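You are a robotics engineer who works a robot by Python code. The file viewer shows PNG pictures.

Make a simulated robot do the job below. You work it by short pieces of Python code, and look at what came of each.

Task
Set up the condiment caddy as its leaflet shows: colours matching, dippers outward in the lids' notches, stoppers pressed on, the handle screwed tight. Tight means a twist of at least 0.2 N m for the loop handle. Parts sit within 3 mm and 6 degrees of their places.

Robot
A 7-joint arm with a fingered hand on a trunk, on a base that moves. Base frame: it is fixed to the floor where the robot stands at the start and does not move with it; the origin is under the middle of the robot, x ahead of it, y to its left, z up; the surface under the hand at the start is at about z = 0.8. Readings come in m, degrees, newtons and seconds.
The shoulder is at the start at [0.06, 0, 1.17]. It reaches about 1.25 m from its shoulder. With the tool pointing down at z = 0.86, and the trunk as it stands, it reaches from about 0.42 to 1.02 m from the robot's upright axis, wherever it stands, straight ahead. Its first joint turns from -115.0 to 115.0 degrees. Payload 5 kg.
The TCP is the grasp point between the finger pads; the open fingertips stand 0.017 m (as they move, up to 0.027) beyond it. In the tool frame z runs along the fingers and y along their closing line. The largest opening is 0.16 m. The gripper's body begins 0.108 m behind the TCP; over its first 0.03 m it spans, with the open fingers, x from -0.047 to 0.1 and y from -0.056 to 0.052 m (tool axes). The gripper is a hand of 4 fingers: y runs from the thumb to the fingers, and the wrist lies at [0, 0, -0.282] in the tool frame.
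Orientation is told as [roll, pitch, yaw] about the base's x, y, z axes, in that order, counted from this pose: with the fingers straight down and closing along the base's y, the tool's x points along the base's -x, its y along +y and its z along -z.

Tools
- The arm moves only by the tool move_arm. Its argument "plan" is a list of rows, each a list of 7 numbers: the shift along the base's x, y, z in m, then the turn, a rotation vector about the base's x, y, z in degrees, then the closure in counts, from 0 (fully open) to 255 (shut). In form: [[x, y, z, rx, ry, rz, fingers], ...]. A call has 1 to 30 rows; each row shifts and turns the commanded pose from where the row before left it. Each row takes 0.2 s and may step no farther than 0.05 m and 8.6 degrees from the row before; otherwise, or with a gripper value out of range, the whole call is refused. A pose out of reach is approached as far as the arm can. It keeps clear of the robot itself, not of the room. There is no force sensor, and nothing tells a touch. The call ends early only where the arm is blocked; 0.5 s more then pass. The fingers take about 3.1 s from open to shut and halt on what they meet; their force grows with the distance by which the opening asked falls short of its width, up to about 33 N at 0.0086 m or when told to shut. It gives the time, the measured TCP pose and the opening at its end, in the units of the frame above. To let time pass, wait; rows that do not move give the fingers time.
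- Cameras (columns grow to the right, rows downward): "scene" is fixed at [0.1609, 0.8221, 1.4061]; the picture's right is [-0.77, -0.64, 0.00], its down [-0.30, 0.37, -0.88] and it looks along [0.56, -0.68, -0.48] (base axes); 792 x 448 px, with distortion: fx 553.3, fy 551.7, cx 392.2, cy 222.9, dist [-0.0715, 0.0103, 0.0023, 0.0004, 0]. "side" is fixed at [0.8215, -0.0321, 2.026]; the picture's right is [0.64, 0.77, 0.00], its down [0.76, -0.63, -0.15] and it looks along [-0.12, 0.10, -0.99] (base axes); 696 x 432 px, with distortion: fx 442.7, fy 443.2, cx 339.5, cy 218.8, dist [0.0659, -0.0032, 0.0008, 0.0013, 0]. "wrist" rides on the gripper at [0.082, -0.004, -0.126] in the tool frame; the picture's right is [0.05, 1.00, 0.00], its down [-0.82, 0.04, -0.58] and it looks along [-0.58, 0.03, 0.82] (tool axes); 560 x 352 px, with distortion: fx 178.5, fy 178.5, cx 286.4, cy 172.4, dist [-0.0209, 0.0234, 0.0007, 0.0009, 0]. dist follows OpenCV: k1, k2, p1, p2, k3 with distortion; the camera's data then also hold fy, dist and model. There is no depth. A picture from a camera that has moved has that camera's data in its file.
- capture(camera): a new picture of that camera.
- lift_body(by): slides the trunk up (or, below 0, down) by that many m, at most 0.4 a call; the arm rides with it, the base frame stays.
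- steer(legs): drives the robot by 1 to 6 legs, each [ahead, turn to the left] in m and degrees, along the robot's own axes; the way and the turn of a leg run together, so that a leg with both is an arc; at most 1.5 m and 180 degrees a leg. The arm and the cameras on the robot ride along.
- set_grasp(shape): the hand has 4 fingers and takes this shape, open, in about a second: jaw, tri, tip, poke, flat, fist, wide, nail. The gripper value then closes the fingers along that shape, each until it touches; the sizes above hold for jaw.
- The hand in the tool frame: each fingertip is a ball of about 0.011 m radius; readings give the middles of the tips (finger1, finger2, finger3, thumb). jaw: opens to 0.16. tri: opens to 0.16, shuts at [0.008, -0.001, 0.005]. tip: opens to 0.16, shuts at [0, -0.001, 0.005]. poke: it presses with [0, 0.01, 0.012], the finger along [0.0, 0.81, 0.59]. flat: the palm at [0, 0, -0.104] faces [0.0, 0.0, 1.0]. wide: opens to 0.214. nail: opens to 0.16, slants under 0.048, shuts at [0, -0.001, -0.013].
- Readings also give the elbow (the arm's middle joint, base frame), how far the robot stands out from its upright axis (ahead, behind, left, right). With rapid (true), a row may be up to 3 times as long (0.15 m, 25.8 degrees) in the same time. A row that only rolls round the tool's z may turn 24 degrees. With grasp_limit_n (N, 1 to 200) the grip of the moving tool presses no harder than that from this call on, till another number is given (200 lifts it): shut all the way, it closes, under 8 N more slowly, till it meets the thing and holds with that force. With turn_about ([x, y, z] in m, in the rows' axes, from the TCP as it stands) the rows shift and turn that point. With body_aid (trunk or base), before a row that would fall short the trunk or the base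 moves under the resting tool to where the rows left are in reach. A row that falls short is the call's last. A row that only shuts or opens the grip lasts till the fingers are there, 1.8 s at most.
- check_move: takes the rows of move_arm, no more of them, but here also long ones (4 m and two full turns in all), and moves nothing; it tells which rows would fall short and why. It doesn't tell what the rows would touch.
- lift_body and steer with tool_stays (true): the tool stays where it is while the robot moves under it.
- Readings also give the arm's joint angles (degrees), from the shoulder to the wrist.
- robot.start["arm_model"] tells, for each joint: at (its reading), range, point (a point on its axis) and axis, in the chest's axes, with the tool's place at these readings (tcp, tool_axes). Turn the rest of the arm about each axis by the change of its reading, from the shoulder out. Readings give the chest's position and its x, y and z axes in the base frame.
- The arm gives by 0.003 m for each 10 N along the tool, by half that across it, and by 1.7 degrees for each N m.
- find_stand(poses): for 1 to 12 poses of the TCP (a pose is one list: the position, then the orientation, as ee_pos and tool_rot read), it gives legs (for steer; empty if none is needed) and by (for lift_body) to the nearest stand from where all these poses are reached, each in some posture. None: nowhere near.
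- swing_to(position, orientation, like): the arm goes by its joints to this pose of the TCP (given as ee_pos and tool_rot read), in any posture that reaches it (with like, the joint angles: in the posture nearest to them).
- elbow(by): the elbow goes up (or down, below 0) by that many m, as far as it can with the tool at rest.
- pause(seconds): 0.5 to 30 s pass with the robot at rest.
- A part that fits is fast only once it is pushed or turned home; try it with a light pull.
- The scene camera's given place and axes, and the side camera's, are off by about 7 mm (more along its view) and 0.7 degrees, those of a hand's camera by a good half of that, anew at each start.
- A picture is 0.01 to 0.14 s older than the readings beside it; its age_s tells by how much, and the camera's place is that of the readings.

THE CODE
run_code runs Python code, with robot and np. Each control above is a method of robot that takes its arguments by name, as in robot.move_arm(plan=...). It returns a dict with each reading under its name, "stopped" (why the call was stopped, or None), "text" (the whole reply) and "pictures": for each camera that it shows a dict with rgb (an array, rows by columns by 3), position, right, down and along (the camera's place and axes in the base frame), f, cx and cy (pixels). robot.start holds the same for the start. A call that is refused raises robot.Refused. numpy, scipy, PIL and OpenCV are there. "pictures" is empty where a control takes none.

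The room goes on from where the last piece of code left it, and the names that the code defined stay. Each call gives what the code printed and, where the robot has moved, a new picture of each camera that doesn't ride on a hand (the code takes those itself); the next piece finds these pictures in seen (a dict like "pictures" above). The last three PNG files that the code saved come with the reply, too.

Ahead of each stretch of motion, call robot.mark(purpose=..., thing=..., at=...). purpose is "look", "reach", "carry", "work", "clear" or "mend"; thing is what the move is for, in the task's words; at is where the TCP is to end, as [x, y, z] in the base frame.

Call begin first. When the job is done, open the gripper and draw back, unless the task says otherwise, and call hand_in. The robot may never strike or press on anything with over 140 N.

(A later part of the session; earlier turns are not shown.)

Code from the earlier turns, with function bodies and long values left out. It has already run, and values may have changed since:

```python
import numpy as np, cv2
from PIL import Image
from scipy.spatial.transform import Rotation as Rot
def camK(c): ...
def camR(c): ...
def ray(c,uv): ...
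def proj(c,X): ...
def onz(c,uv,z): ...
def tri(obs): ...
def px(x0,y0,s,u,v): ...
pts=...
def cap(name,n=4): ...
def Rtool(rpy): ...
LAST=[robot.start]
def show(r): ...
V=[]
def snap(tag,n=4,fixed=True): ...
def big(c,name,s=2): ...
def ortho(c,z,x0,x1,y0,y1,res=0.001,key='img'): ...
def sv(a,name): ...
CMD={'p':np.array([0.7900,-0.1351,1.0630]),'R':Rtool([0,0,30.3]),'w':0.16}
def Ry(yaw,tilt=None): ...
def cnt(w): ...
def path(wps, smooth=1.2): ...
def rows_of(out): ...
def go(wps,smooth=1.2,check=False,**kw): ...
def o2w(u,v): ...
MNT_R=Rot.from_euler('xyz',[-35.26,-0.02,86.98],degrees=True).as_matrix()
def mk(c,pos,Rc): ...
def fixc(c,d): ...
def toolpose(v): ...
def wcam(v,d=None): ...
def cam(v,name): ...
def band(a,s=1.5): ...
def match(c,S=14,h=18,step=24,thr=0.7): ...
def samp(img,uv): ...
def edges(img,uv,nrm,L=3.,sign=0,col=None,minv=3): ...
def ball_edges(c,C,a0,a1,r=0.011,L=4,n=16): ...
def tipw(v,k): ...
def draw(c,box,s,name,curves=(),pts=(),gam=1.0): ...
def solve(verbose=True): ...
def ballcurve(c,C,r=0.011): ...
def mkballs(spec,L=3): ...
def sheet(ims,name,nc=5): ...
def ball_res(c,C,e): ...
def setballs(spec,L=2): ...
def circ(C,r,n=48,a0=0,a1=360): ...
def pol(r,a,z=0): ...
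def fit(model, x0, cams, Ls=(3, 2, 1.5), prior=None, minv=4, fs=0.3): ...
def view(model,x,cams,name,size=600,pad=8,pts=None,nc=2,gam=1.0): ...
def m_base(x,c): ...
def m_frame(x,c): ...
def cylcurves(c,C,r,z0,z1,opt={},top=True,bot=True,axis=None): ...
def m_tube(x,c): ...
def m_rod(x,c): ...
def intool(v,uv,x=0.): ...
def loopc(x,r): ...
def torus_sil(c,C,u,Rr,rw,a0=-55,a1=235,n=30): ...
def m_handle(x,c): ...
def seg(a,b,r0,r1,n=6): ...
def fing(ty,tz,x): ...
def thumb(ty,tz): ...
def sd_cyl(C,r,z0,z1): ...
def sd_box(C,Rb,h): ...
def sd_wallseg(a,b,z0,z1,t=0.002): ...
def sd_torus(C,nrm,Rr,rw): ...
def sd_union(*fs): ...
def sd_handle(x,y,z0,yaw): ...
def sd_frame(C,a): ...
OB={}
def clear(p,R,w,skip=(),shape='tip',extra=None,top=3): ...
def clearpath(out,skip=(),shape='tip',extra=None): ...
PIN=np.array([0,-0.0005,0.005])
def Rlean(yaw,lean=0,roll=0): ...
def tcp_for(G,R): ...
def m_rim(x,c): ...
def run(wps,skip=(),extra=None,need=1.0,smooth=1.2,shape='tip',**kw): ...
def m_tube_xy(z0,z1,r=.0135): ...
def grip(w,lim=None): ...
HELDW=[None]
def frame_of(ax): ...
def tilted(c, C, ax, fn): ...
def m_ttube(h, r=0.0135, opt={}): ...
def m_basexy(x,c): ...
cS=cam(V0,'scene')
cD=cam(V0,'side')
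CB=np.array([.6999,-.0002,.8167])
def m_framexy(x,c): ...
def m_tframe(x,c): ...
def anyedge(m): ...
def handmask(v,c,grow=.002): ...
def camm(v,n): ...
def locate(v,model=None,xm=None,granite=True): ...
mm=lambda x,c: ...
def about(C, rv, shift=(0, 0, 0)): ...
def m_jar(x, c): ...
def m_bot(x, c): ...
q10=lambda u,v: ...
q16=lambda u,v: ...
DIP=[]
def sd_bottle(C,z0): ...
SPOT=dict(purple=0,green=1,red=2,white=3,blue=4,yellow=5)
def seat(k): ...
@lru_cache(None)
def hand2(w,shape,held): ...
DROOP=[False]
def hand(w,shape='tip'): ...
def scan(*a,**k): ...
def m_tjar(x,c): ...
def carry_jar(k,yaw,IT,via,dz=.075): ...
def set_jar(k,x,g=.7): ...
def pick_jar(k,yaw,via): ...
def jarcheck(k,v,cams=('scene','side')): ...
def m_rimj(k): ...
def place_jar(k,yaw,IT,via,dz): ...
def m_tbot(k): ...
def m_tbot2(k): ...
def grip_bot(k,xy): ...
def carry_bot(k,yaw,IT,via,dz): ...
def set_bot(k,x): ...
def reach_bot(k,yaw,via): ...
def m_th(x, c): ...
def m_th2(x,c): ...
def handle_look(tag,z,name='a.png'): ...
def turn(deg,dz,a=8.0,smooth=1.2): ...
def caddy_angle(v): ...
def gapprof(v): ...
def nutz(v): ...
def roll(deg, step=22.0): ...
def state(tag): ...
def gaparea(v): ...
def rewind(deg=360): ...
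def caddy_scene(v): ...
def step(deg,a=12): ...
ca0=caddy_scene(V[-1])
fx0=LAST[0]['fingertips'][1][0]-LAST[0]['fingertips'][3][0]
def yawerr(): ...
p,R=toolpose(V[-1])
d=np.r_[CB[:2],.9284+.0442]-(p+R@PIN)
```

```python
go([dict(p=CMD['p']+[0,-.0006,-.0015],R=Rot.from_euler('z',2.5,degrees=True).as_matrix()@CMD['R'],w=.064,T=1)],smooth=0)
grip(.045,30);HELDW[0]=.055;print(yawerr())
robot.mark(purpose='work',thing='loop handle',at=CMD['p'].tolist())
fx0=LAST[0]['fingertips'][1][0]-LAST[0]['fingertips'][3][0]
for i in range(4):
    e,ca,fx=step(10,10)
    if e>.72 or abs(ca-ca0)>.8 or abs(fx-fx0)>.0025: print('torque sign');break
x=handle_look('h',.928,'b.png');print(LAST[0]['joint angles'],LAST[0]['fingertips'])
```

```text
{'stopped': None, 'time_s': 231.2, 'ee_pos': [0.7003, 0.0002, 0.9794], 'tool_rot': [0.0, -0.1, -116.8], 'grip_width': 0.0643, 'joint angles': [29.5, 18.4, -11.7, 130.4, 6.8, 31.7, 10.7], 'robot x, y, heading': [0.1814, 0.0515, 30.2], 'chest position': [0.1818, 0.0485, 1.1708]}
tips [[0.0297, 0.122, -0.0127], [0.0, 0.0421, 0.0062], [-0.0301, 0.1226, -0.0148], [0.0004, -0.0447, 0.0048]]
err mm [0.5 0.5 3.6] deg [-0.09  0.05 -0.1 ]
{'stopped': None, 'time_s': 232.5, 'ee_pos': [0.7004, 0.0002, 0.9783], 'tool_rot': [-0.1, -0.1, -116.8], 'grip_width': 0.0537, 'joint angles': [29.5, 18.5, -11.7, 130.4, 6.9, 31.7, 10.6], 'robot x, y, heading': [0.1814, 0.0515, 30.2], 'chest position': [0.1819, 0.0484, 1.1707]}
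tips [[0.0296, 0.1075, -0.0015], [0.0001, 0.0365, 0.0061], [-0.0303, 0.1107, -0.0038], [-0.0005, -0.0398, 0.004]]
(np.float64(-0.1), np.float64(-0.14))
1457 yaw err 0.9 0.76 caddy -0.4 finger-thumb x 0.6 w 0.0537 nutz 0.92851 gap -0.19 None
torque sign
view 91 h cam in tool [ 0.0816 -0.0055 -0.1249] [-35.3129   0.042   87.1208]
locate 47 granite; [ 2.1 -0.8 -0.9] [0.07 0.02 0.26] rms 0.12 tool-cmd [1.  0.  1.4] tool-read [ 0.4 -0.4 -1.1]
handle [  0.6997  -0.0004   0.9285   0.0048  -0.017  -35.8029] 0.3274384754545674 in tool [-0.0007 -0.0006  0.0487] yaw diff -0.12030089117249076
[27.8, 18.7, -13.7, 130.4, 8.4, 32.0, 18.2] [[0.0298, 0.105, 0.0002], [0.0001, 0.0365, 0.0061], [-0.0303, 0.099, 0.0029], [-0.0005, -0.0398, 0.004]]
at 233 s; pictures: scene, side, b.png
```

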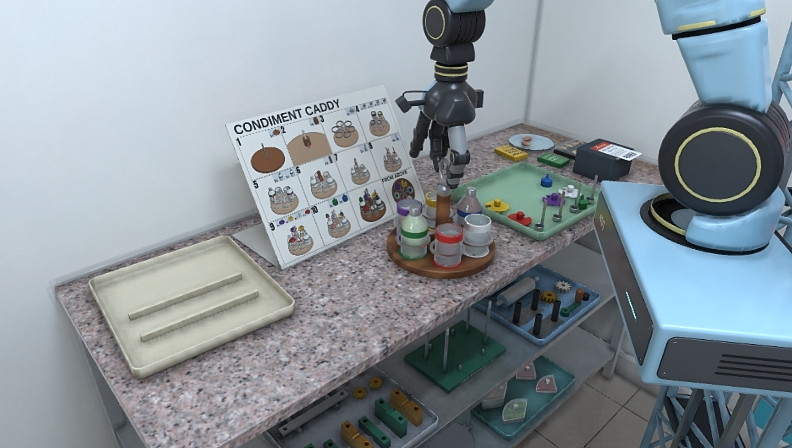

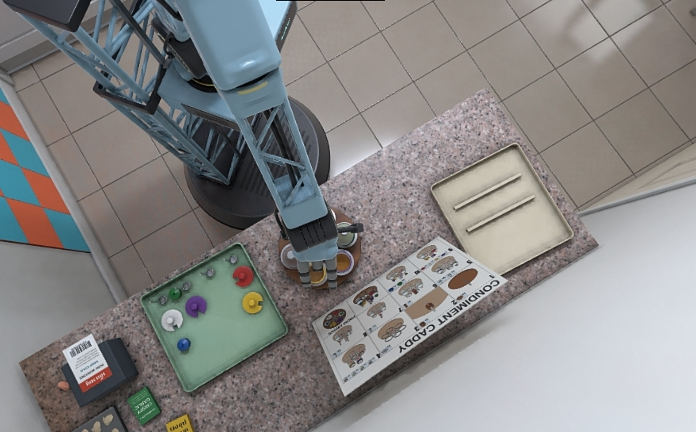

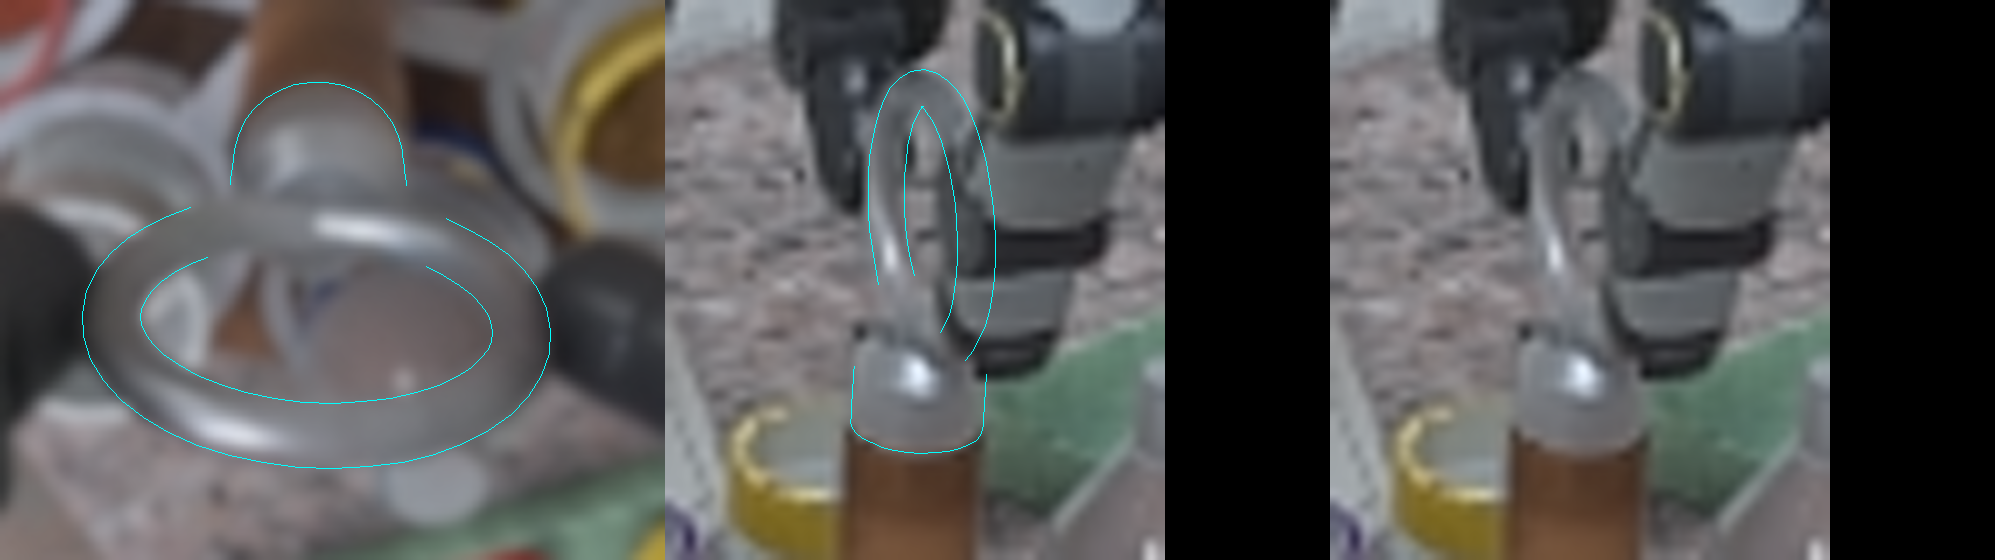

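```python
robot.mark(purpose='clear',thing='loop handle',at=(CMD['p']+[0,0,.05]).tolist())
print('held',yawerr());grip(.074);HELDW[0]=None;print('open',yawerr())
OB['handle']=sd_handle(CB[0],CB[1],.9275,-35.8)
vv=snap('handle done',6)
# rectify the leaflet from the wrist views that saw it best
TL,TR,BL,BRr=[tri([(cS,pts[k][0]),(cD,pts[k][1])])[0] for k in('leafTL','leafTR','leafBL','leafBR')]
def leaf(c,u0,u1,v0,v1,n=500):
    U,W=np.meshgrid(np.linspace(u0,u1,n),np.linspace(v0,v1,int(n*(v1-v0)*.3/((u1-u0)*.42))))
    Q=(TL[None]*((1-U)*(1-W)).reshape(-1,1)+TR[None]*(U*(1-W)).reshape(-1,1)+BL[None]*((1-U)*W).reshape(-1,1)+BRr[None]*(U*W).reshape(-1,1))
    uv=proj(c,Q).astype(np.float32).reshape(U.shape+(2,));return cv2.remap(c['img'],uv[...,0],uv[...,1],cv2.INTER_CUBIC),uv
def bestviews(u,w,n=3):
    out=[]
    for i,v in enumerate(V):
        c=wcam(v);Q=TL*(1-u)*(1-w)+TR*u*(1-w)+BL*(1-u)*w+BRr*u*w
        if (Q-c['position'])@c['along']<.5*np.linalg.norm(Q-c['position']): continue
        _,uv=leaf(c,u-.08,u+.08,w-.11,w+.11,12)
        if uv.min()<0 or uv[...,0].max()>559 or uv[...,1].max()>268: continue
        if handmask(v,c)[uv[...,1].astype(int),uv[...,0].astype(int)].mean()<.97: continue
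        Jm=np.array([uv[0,-1]-uv[0,0],uv[-1,0]-uv[0,0]]);out.append((np.linalg.svd(Jm)[1][1],i))
    return sorted(out)[::-1][:n]
ims=[]
for u,w in((.86,.86),(.86,.57),(.62,.85)):
    b=bestviews(u,w);print(b)
    for s_,i in b: ims.append(Image.fromarray(np.clip(leaf(wcam(V[i]),u-.13,u+.13,w-.15,w+.15,520)[0],0,255).astype(np.uint8)))
sheet(ims,'a.png',3)
```

```text
held (np.float64(0.9), np.float64(0.76))
{'stopped': None, 'time_s': 234.9, 'ee_pos': [0.7003, -0.0, 0.9783], 'tool_rot': [-0.2, 0.1, -126.4], 'grip_width': 0.0741, 'joint angles': [27.6, 18.6, -13.9, 130.4, 8.4, 31.9, 18.8], 'robot x, y, heading': [0.1814, 0.0515, 30.2], 'chest position': [0.1818, 0.0484, 1.1708]}
tips [[0.0302, 0.1243, -0.0139], [0.0005, 0.0476, 0.0058], [-0.0302, 0.1236, -0.0144], [0.0, -0.05, 0.0041]]
open (np.float64(0.3), np.float64(0.19))
view 92 handle done cam in tool [ 0.0815 -0.0042 -0.1245] [-35.4272   0.0186  87.0921]
[(np.float32(55.170036), 76), (np.float32(48.056843), 92), (np.float32(45.877655), 64)]
[(np.float32(52.79822), 66), (np.float32(28.940393), 1), (np.float32(28.8482), 2)]
[(np.float32(58.53178), 20), (np.float32(49.4), 83), (np.float32(47.24341), 74)]
at 235 s; pictures: scene, side, a.png
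```

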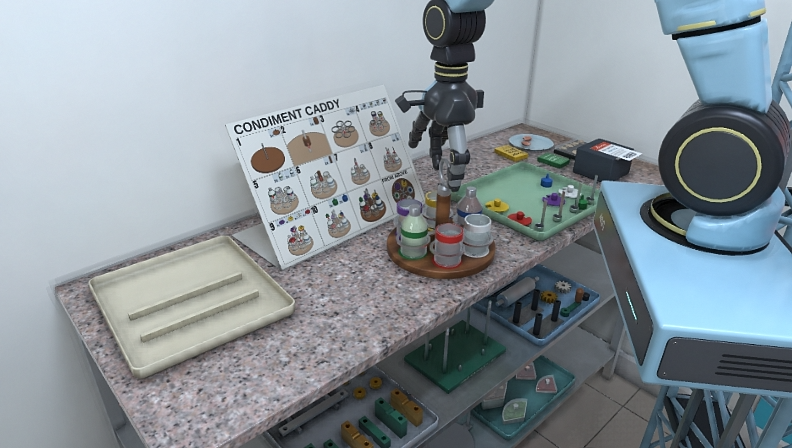

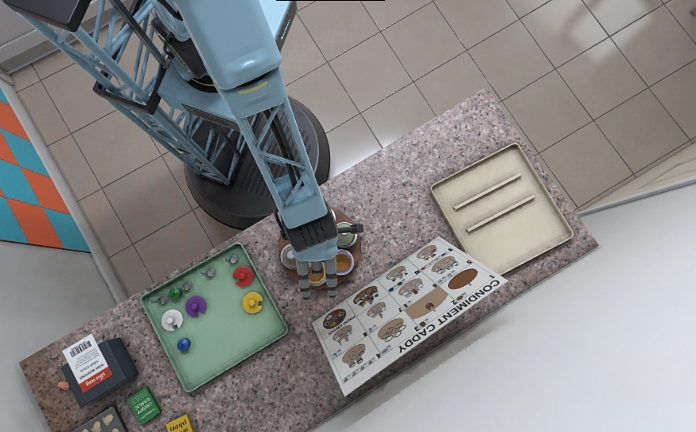

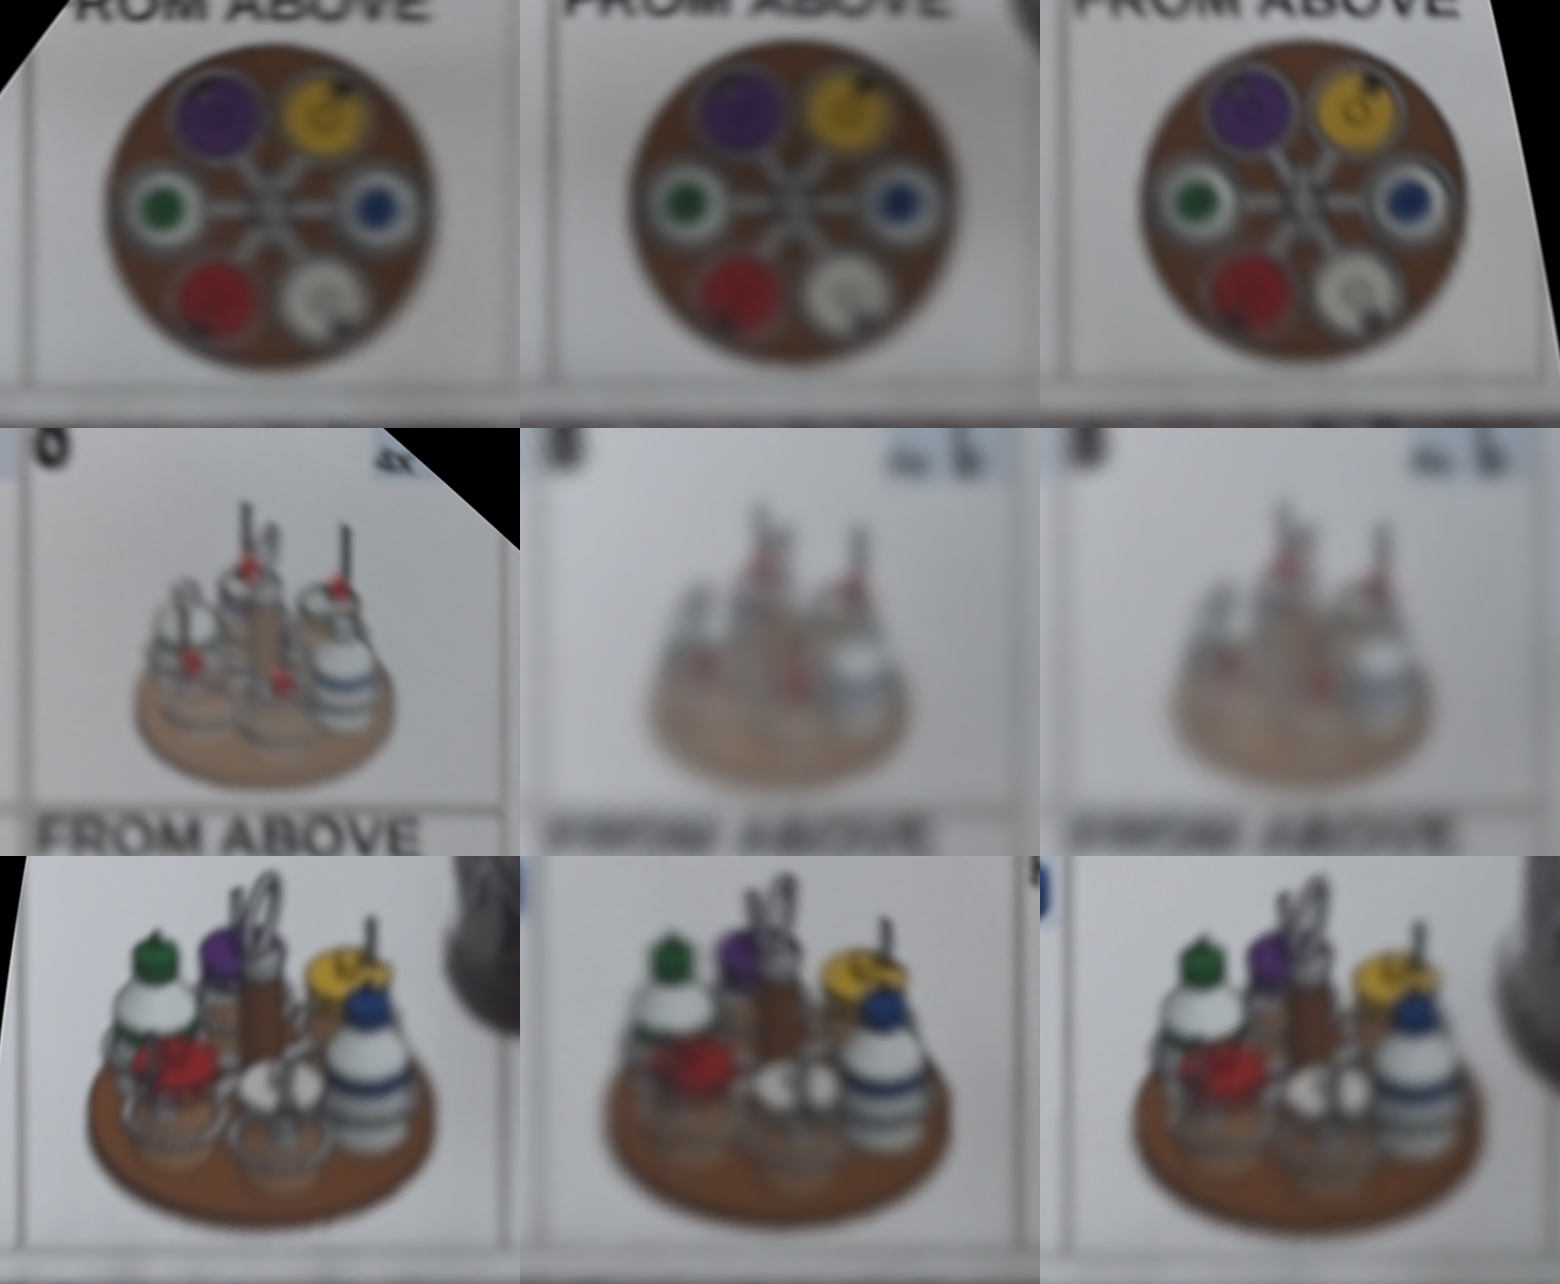

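```python
ims=[]
for i in(32,28):
    c=wcam(V[i]);ims.append(draw(c,[150,0,400,200],4,None,(),(),1.0))
sheet(ims,'a.png',2)
c=cam(vv,'scene');draw(c,[480,165,610,240],12,'b.png')
```

```text
at 235 s; pictures: a.png, b.png
```

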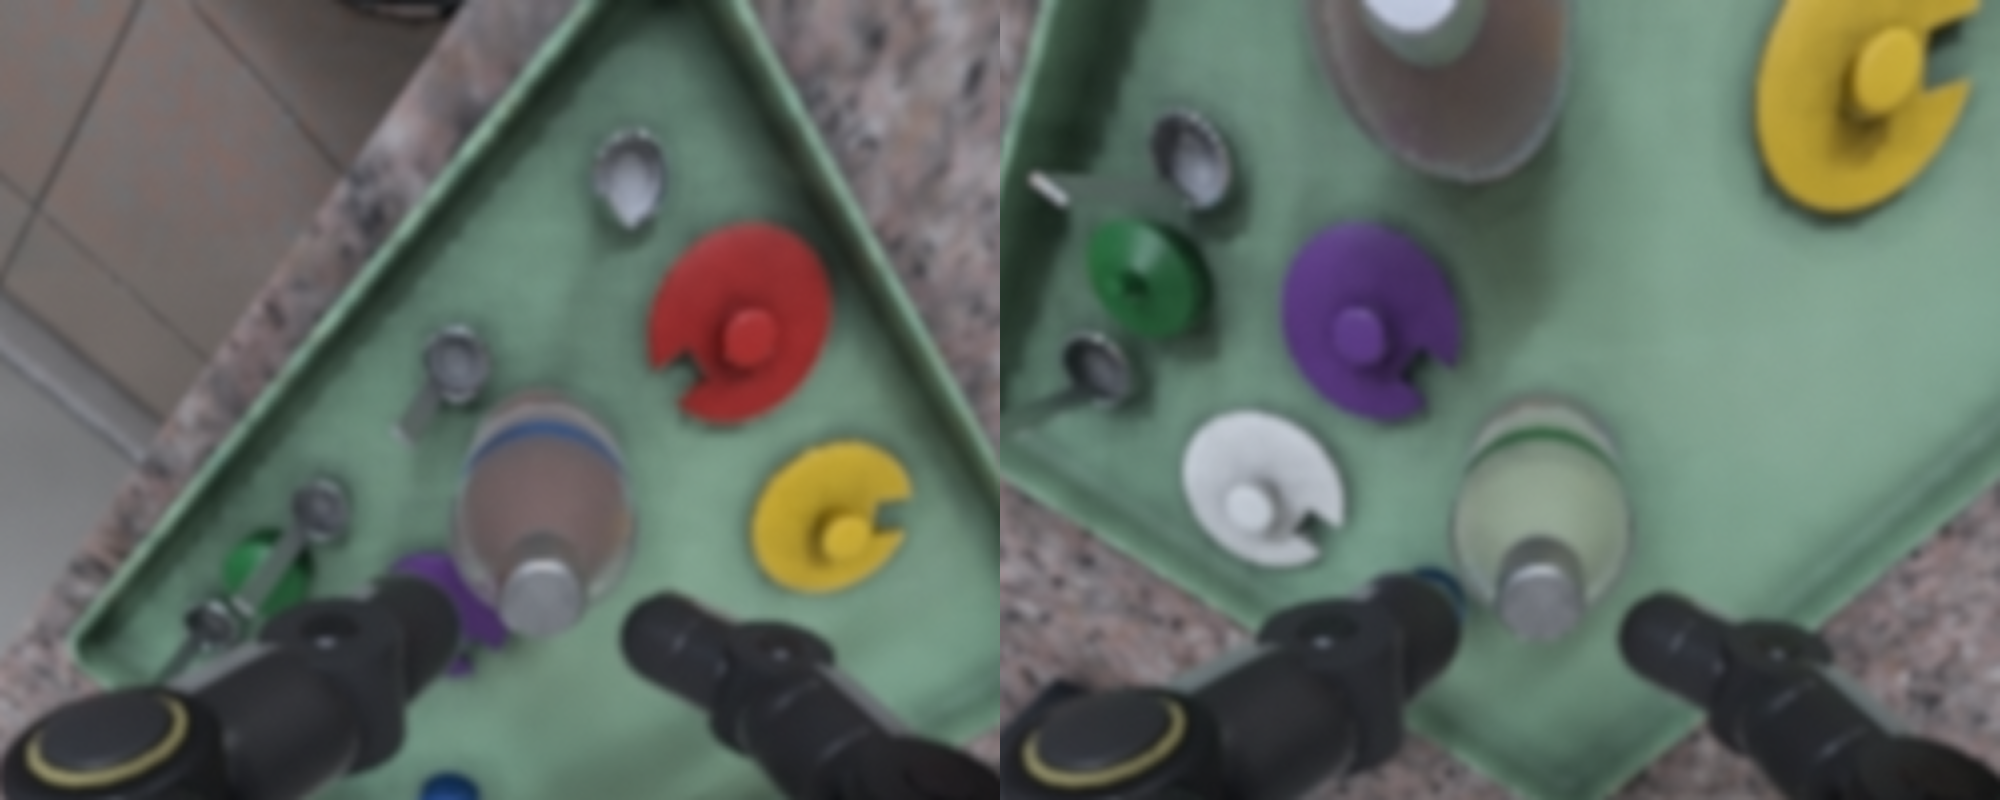

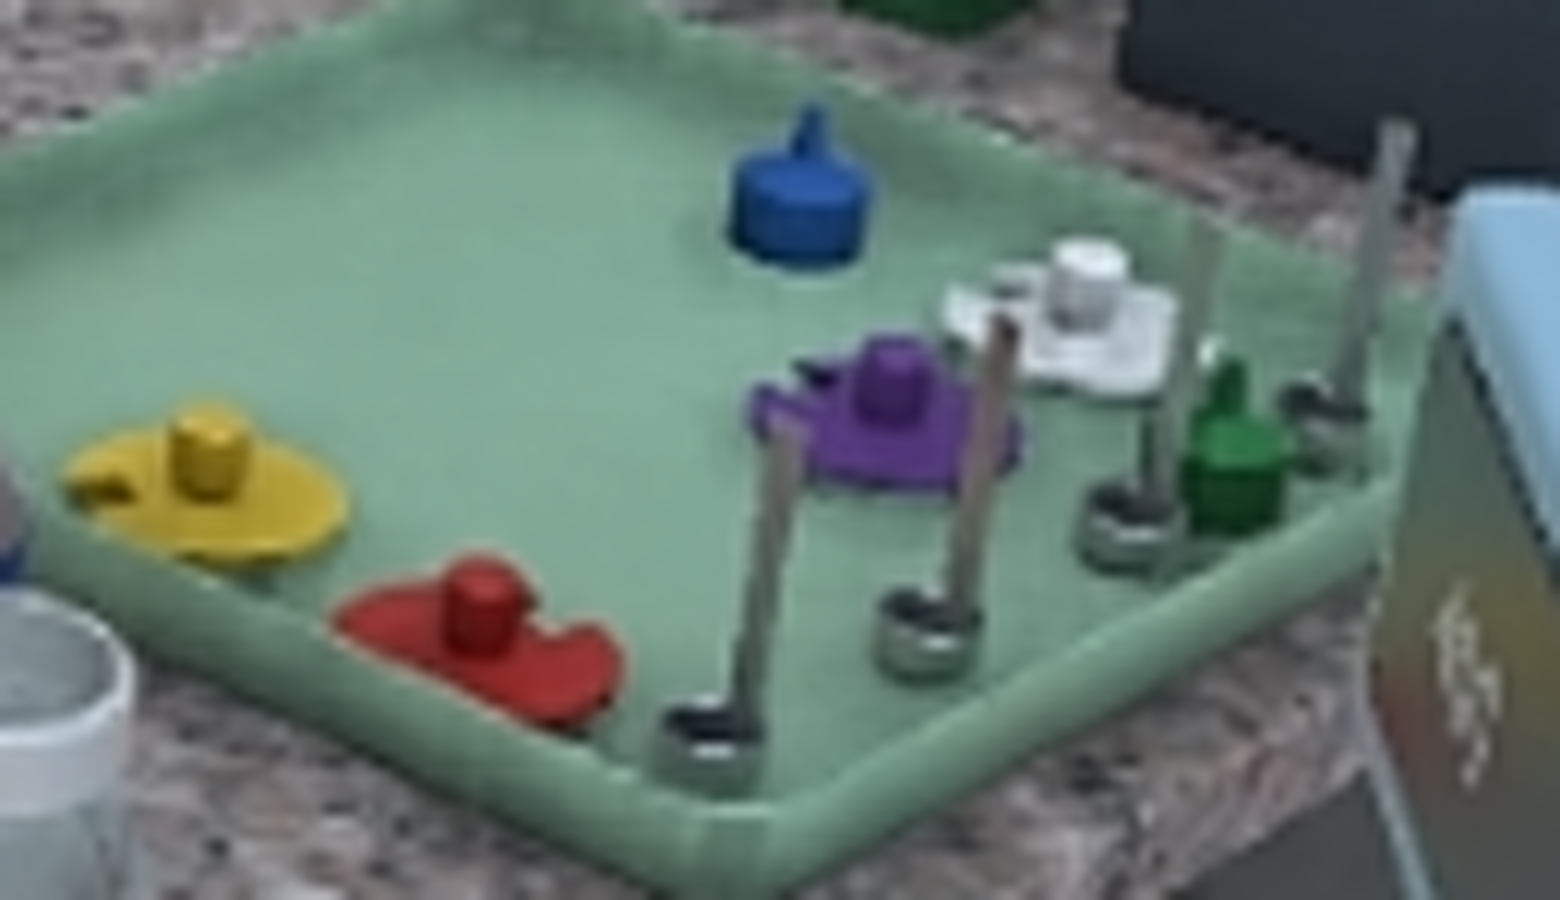

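```python
LP=dict(r=.027,nw=.0062,ni=.0155,rk=.0075,hk=.015)
GREEN=np.array([120,160,135.])
LC=dict(red=[160,40,40],yellow=[185,160,40],purple=[85,50,120],white=[200,200,205])
def m_lid(k,bg=GREEN):
    col=bg-np.array(LC[k],float);col/=np.linalg.norm(col)*1.5
    def m(x,c): # disc top centre xyz, notch direction
        r,nw,ni,rk,hk=(x[4:9] if len(x)>4 else LP.values());C=np.array(x[:3]);u=pol(1,x[3]);w=pol(1,x[3]+90);a=np.degrees(np.arcsin(nw/r))+8
        o={'col':col,'ref':C};out=[(circ(C,r,50,x[3]+a,x[3]+360-a),o)]
        for sg in(1,-1): out.append((np.linspace(C+u*(ni+.0025)+sg*w*nw,C+u*(r-.003)+sg*w*nw,6),{'col':col,'ref':C+u*.02+sg*w*.03}))
        out.append((np.linspace(C+u*ni-w*nw*.6,C+u*ni+w*nw*.6,6),o))
        return out
    return m
cN=cam(vv,'side');cE=cam(vv,'scene')
LID0=dict(red=(.6284,-.2106,-62),yellow=(.7008,-.2334,45),purple=(.6113,-.3549,-8),white=(.5999,-.4238,-8))
LX={};ims=[]
for k,cs in dict(red=[cN,wcam(V[32]),cE],yellow=[cN,wcam(V[32]),cE],purple=[cN,wcam(V[28]),cE],white=[cN,wcam(V[28]),cE]).items():
    best=None
    for da in(-45,-30,-15,0,15,30,45):
        x=fit(m_lid(k),[*LID0[k][:2],.811,LID0[k][2]+da,*LP.values()],cs[:2],Ls=(3,2,1.5),prior=[.01,.01,.005,30,.002,.001,.002,1,1])
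        sc=sum(len(e) for p_ in fit.pts for e in p_[1:])
        if best is None or sc>best[0]: best=(sc,x)
    x=fit(m_lid(k),best[1],cs,Ls=(2,1.5,1.5),prior=[.01,.01,.005,30,.002,.002,.002,1,1]);LX[k]=x;print(k,x[:7],fit.rms)
    ims+=view(m_lid(k),x,cs,None,380,6,fit.pts)
sheet(ims,'a.png',6)
```

```text
red [   0.6286   -0.2109    0.808  -100.8546    0.0279    0.005     0.0135] 0.16784024165108202
code79:8: RuntimeWarning: invalid value encountered in arcsin
  r,nw,ni,rk,hk=(x[4:9] if len(x)>4 else LP.values());C=np.array(x[:3]);u=pol(1,x[3]);w=pol(1,x[3]+90);a=np.degrees(np.arcsin(nw/r))+8
yellow [ 0.7018 -0.2338  0.8064 45.0067  0.0283  0.0053  0.0157] 0.2973341938649417
purple [ 0.6118 -0.3555  0.8075 -8.6023  0.0283  0.0058  0.0195] 0.27308917728054494
white [  0.6     -0.4243   0.8092 -10.6997   0.0279   0.0058   0.0152] 0.14649531430566778
at 235 s; pictures: none, as the robot has not moved
```

```python
print([i.size for i in ims])
sheet(ims,'lids.png',3)
```

```text
[(363, 352), (348, 372), (360, 240), (363, 363), (364, 343), (360, 230), (363, 374), (342, 372), (360, 220), (363, 374), (364, 350), (350, 210)]
at 235 s; pictures: lids.png
```

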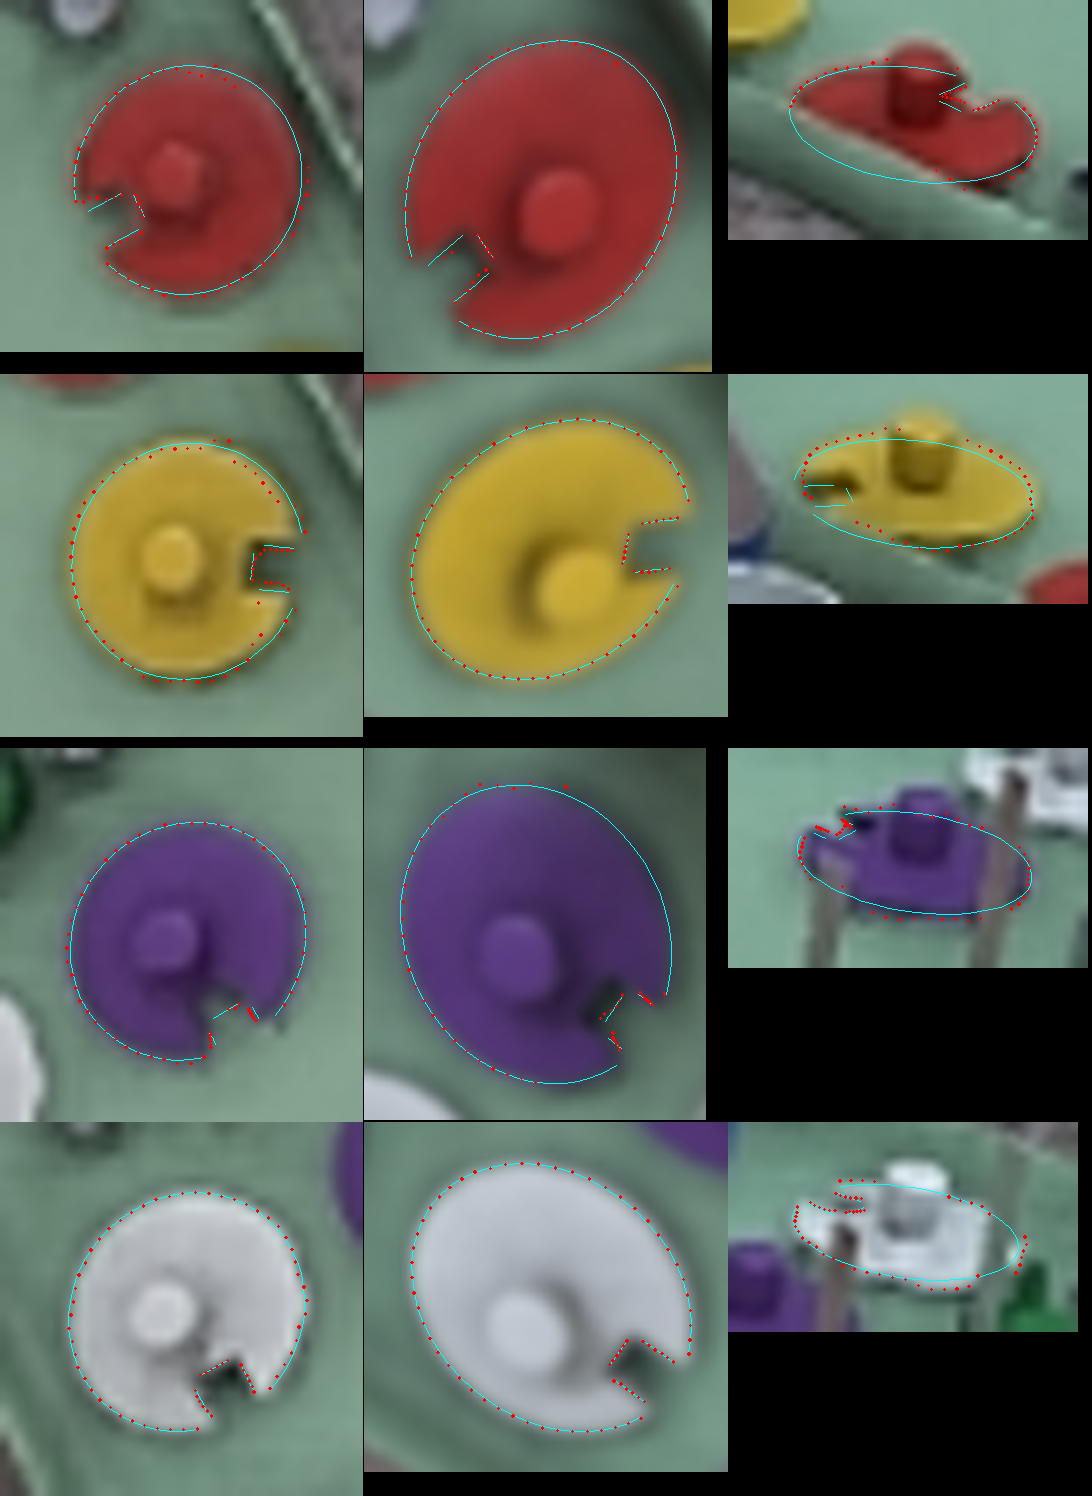

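```python
DP=dict(rc=.0108,hc=.011,d=.0098,wd=.004,h=.072)
def m_dip(x,c): # cup bottom centre xyz, tx,ty, direction of the handle from the cup
    rc,hc,d,wd,h=(x[6:11] if len(x)>6 else DP.values());u=pol(1,x[5]);w=pol(1,x[5]+90);ez=np.array([0,0,1.])
    def fn(cl):
        out=cylcurves(cl,np.zeros(2),rc,0.001,hc,{},True,True)[:2]
        s=.001*np.sign(u@(cl['position']-u*d))
        for sg in(1,-1):
            s2=s*np.sign(sg*w@(cl['position']-u*d))
            out.append((np.linspace(u*(d-s2)+sg*w*wd+ez*(hc+.006),u*(d-s2)+sg*w*wd+ez*(h-.002),20),{'ref':u*d+ez*.04}))
        out.append((np.linspace(u*(d-s)-w*wd*.7+ez*h,u*(d-s)+w*wd*.7+ez*h,5),{'ref':u*d+ez*.04}))
        return out
    return tilted(c,x[:3],np.array([x[3],x[4],1]),fn)
DX=[];ims=[]
for i,cs in enumerate([[cN,cE,wcam(V[28]),wcam(V[32])],[cN,cE,wcam(V[28]),wcam(V[32])],[cN,cE,wcam(V[33]),wcam(V[32])],[cN,cE,wcam(V[33]),wcam(V[32])]]):
    C,T=DIP[i]
    x=fit(m_dip,[C[0],C[1],.803,0,0,-98,*DP.values()],cs,Ls=(2,1.5,1.2),prior=[.005,.005,.00005,.0001,.0001,20,.001,.001,.001,.001,.003],minv=3);DX.append(x);print(i,x[:2],x[5:],fit.rms,'handle',x[:2]+pol(x[8],x[5])[:2])
    ims+=view(m_dip,x,cs,None,380,5,fit.pts)
sheet(ims,'dip.png',4)
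```

```text
0 [ 0.5411 -0.4107] [-97.2155   0.0087   0.0108   0.0088   0.003    0.0721] 0.29337138904934 handle [ 0.54   -0.4194]
1 [ 0.5537 -0.3413] [-101.7048    0.0105    0.0091    0.0098    0.0036    0.0715] 0.33951073422808015 handle [ 0.5517 -0.3509]
2 [ 0.5642 -0.2722] [-96.4832   0.0096   0.0113   0.0096   0.0033   0.0708] 0.29055080342363865 handle [ 0.5632 -0.2817]
3 [ 0.5746 -0.202 ] [-91.3963   0.0093   0.0116   0.0102   0.0029   0.0724] 0.2937166711429407 handle [ 0.5743 -0.2122]
at 235 s; pictures: dip.png
```

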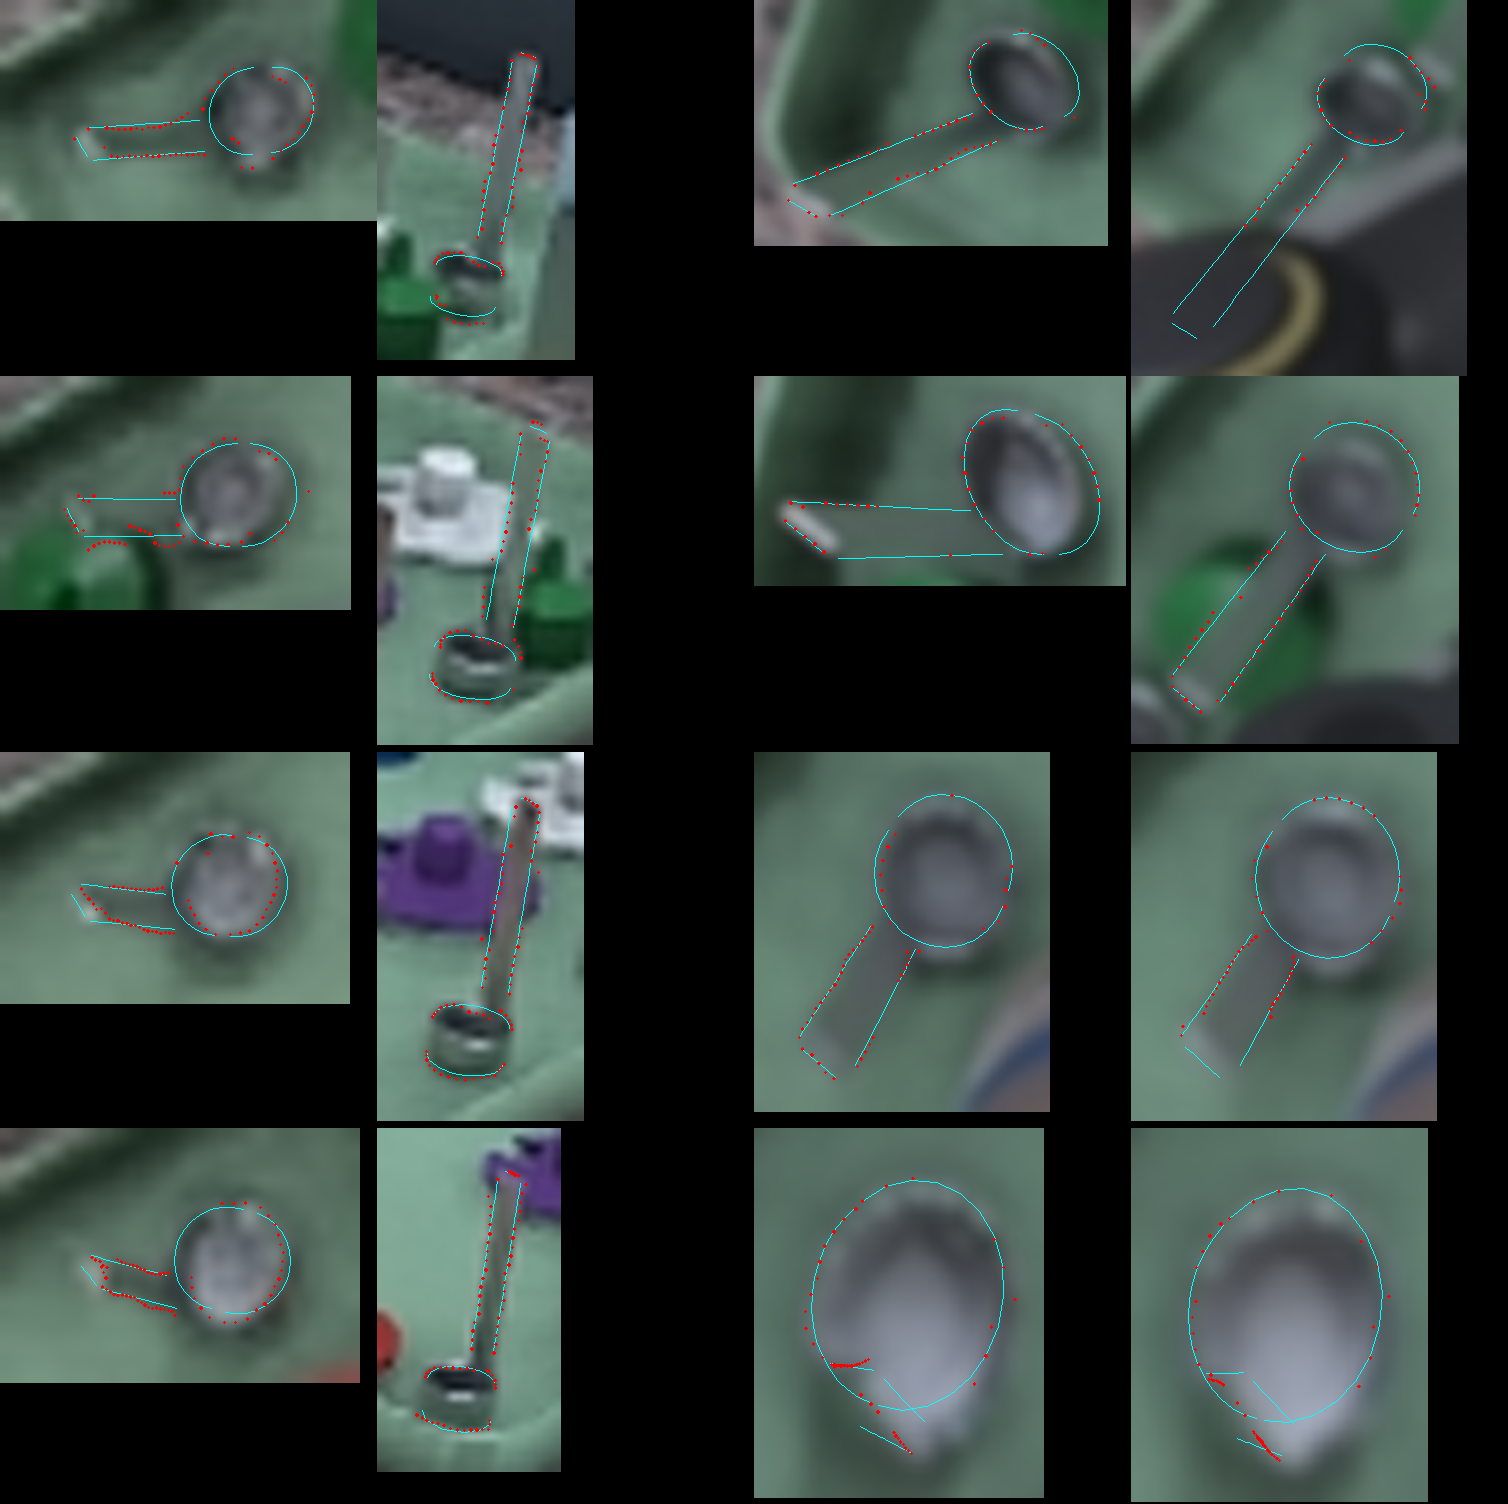

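```python
JC={};ims=[]
for k in('purple','yellow','white','red'):
    S=seat(k);ws=[wcam(V[i]) for i in {'purple':(44,45,47,53),'yellow':(44,45,47,53),'white':(44,45,48,53),'red':(44,45,48,53)}[k]]
    x=fit(m_rimj(k),[S[0],S[1],.8865,.0273,.0224,.0137],ws+[cam(V[42],'side'),cam(V[42],'scene')],Ls=(2,1.5,1.2),prior=[.01,.01,.002,.001,.001,.001]);JC[k]=x[:3];print(k,x,fit.rms,'off',np.round((x[:2]-(CB+pol(.0731,14.46+60*SPOT[k]))[:2])*1e3,1))
for k,i,xy in(('purple',16,(.7658,-.3096)),('yellow',19,(.7417,-.4478)),('white',22,(.7758,-.2411)),('red',25,(.7539,-.3780))):
    c=wcam(V[i]);a=np.degrees(np.arctan2(*(c['position'][:2]-xy)[::-1]))
    m=lambda x,c:[(circ([*xy,x[0]],.0229,24,a+125,a+235),{'ref':np.r_[xy,x[0]]})]
    x=fit(m,[.843],[c],Ls=(6,4,2));print(k,'fill above jar bottom',x[0]-.803,fit.rms)
    ims.append(draw(c,[245,110,330,200],4,None,[m(x,c)[0][0],circ([*xy,.872],.0229)]))
sheet(ims,'fill.png',4)
```

```text
purple [0.772  0.017  0.8868 0.0268 0.0223 0.0113] 0.3154125736258075 off [ 1.4 -1. ]
yellow [ 0.7506 -0.0536  0.8873  0.0269  0.0226  0.0047] 0.31709687990695795 off [-0.5 -1.3]
white [ 0.6273 -0.0177  0.8877  0.0257  0.0236  0.0155] 0.24763962039189166 off [-1.8  0.7]
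red [0.6476 0.0516 0.887  0.0267 0.0227 0.0145] 0.31794578128641177 off [-1.1 -0.4]
purple fill above jar bottom 0.036037279311311066 0.1480260238069707
yellow fill above jar bottom 0.035782593019410225 0.29091843980799753
white fill above jar bottom 0.035615472262607084 0.12996184411490505
red fill above jar bottom 0.035106966747502355 0.15160300476681512
at 235 s; pictures: fill.png
```

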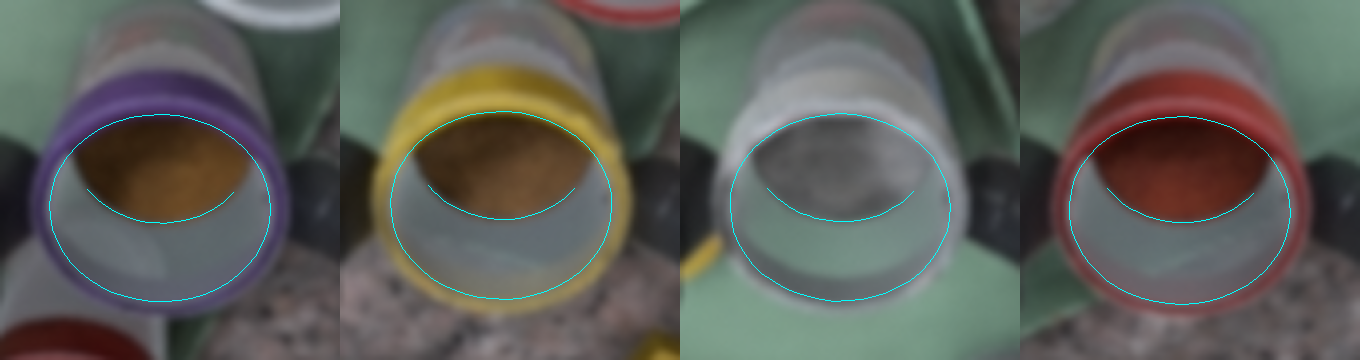

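```python
DH=[np.array(k) for k in([.540,-.4194],[.5517,-.3509],[.5632,-.2817],[.5745,-.2122])];DA=-98.5
for i,T in enumerate(DH): OB['dip%d'%i]=sd_union(sd_cyl(T-pol(.0098,DA)[:2],.011,.803,.815),sd_cyl(T,.004,.803,.875))
OUT={k:14.3+60*SPOT[k] for k in SPOT}
def jcen(k): return (JC[k][:2]*.5+seat(k)[:2]*.5)
DROOP[0]=True
for k in('purple','yellow','white','red'):
    G=np.r_[jcen(k)+pol(.0193,OUT[k])[:2],.9152]
    for flip in(0,180):
        print(k,flip,[(lean,clear(tcp_for(G,Rlean(OUT[k]-90+flip,lean)),Rlean(OUT[k]-90+flip,lean),.016,top=1)[0]) for lean in(-30,-15,0,15,30)])
for i in range(4):
    G=np.r_[DH[i],.8655]
    for flip in(0,180):
        print(i,flip,[(lean,clear(tcp_for(G,Rlean(DA-90+flip,lean)),Rlean(DA-90+flip,lean),.016,['dip%d'%i],top=1)[0][0]) for lean in(-30,-15,0,15,30)])
DROOP[0]=False
print(Rlean(0,20)[:,2])
```

```text
purple 0 [(-30, (14.8, 'leaflet', 'idle')), (-15, (9.9, 'leaflet', 'idle')), (0, (4.6, 'leaflet', 'idle')), (15, (-0.6, 'leaflet', 'idle')), (30, (-5.6, 'leaflet', 'idle'))]
purple 180 [(-30, (-10.4, 'handle', 'idle')), (-15, (-12.5, 'handle', 'idle')), (0, (-5.9, 'handle', 'idle')), (15, (-13.4, 'handle', 'idle')), (30, (-15.0, 'handle', 'idle'))]
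yellow 0 [(-30, (6.7, 'handle', 'thumb')), (-15, (-5.7, 'handle', 'thumb')), (0, (-8.8, 'handle', 'thumb')), (15, (2.5, 'handle', 'thumb')), (30, (16.0, 'handle', 'thumb'))]
yellow 180 [(-30, (-12.7, 'handle', 'idle')), (-15, (-11.2, 'handle', 'idle')), (0, (-2.6, 'handle', 'mid')), (15, (-3.7, 'handle', 'idle')), (30, (-14.2, 'handle', 'idle'))]
white 0 [(-30, (17.7, 'jar white', 'thumb')), (-15, (17.8, 'jar white', 'thumb')), (0, (7.6, 'handle', 'thumb')), (15, (0.1, 'handle', 'thumb')), (30, (2.7, 'handle', 'thumb'))]
white 180 [(-30, (-9.8, 'handle', 'idle')), (-15, (-12.3, 'handle', 'idle')), (0, (-6.1, 'handle', 'idle')), (15, (-12.8, 'handle', 'idle')), (30, (-14.9, 'handle', 'idle'))]
red 0 [(-30, (8.1, 'handle', 'thumb')), (-15, (-4.6, 'handle', 'thumb')), (0, (-9.2, 'handle', 'thumb')), (15, (1.3, 'handle', 'thumb')), (30, (14.7, 'handle', 'thumb'))]
red 180 [(-30, (-13.7, 'handle', 'idle')), (-15, (-9.8, 'handle', 'idle')), (0, (-2.8, 'handle', 'mid')), (15, (-5.2, 'handle', 'idle')), (30, (-15.4, 'handle', 'idle'))]
0 0 [(-30, -25.7), (-15, -25.7), (0, -22.2), (15, -15.0), (30, -9.6)]
0 180 [(-30, 16.7), (-15, 17.4), (0, 17.1), (15, 17.0), (30, 17.3)]
1 0 [(-30, 14.1), (-15, 14.0), (0, 14.0), (15, 14.0), (30, 14.1)]
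1 180 [(-30, 14.2), (-15, 14.3), (0, 14.4), (15, 14.3), (30, 14.2)]
2 0 [(-30, 12.6), (-15, 17.4), (0, 17.7), (15, 17.7), (30, 16.4)]
2 180 [(-30, 16.5), (-15, 17.4), (0, 17.9), (15, 18.0), (30, 17.4)]
3 0 [(-30, 16.5), (-15, 17.4), (0, 17.9), (15, 18.0), (30, 17.4)]
3 180 [(-30, 20.8), (-15, 20.5), (0, 20.5), (15, 20.8), (30, 17.1)]
[-0.342   0.     -0.9397]
at 235 s; pictures: none, as the robot has not moved
```

```python
for a,b in[((577,148),(122,383)),((614,158),(104,343))]: print(tri([(cS,a),(cD,b)]))
print(onz(cS,(573,170),.7986),onz(cS,(608,184),.7986),onz(cD,(120,339),.7986),onz(cD,(138,373),.7986))
ims=[draw(cS,[565,130,650,195],8,None),draw(cD,[50,325,145,415],7,None)];sheet(ims,'pr.png')
ROLL=-5.0
PIN2=np.array([0,-.0006,.005])
DROOP[0]=True
for k in('purple','yellow','white','red'):
    G=np.r_[jcen(k)+pol(.0193,OUT[k])[:2],.9152]
    print(k,[(lean,clear(tcp_for(G,Rlean(OUT[k]-90,lean,ROLL)),Rlean(OUT[k]-90,lean,ROLL),.014,top=1)[0]) for lean in(-40,-35,-25,-15,25,30,35)])
DROOP[0]=False
```

```text
(array([ 0.6561, -0.5838,  0.8662]), [array([ 0.3, -0.1]), array([0.3, 0.1])])
(array([ 0.5488, -0.5624,  0.8722]), [array([-0.8,  0.2]), array([-0.8, -0.3])])
[ 0.6582 -0.5869  0.7986] [ 0.5478 -0.5609  0.7986] [ 0.5516 -0.5583  0.7986] [ 0.6521 -0.5717  0.7986]
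purple [(-40, (15.9, 'jar purple', 'thumb')), (-35, (15.9, 'jar purple', 'thumb')), (-25, (15.8, 'handle', 'thumb')), (-15, (13.6, 'handle', 'thumb')), (25, (-2.8, 'handle', 'thumb')), (30, (0.0, 'handle', 'thumb')), (35, (-1.5, 'leaflet', 'idle'))]
yellow [(-40, (15.2, 'handle', 'thumb')), (-35, (10.6, 'handle', 'thumb')), (-25, (1.2, 'handle', 'thumb')), (-15, (-8.1, 'handle', 'thumb')), (25, (10.5, 'handle', 'thumb')), (30, (15.1, 'handle', 'thumb')), (35, (15.9, 'jar yellow', 'thumb'))]
white [(-40, (15.9, 'jar white', 'thumb')), (-35, (15.9, 'jar white', 'thumb')), (-25, (16.0, 'jar white', 'thumb')), (-15, (14.0, 'handle', 'thumb')), (25, (-2.2, 'handle', 'thumb')), (30, (0.5, 'handle', 'thumb')), (35, (4.0, 'handle', 'thumb'))]
red [(-40, (15.9, 'jar red', 'thumb')), (-35, (12.1, 'handle', 'thumb')), (-25, (2.7, 'handle', 'thumb')), (-15, (-6.7, 'handle', 'thumb')), (25, (9.1, 'handle', 'thumb')), (30, (13.7, 'handle', 'thumb')), (35, (15.9, 'jar red', 'thumb'))]
at 235 s; pictures: pr.png
```

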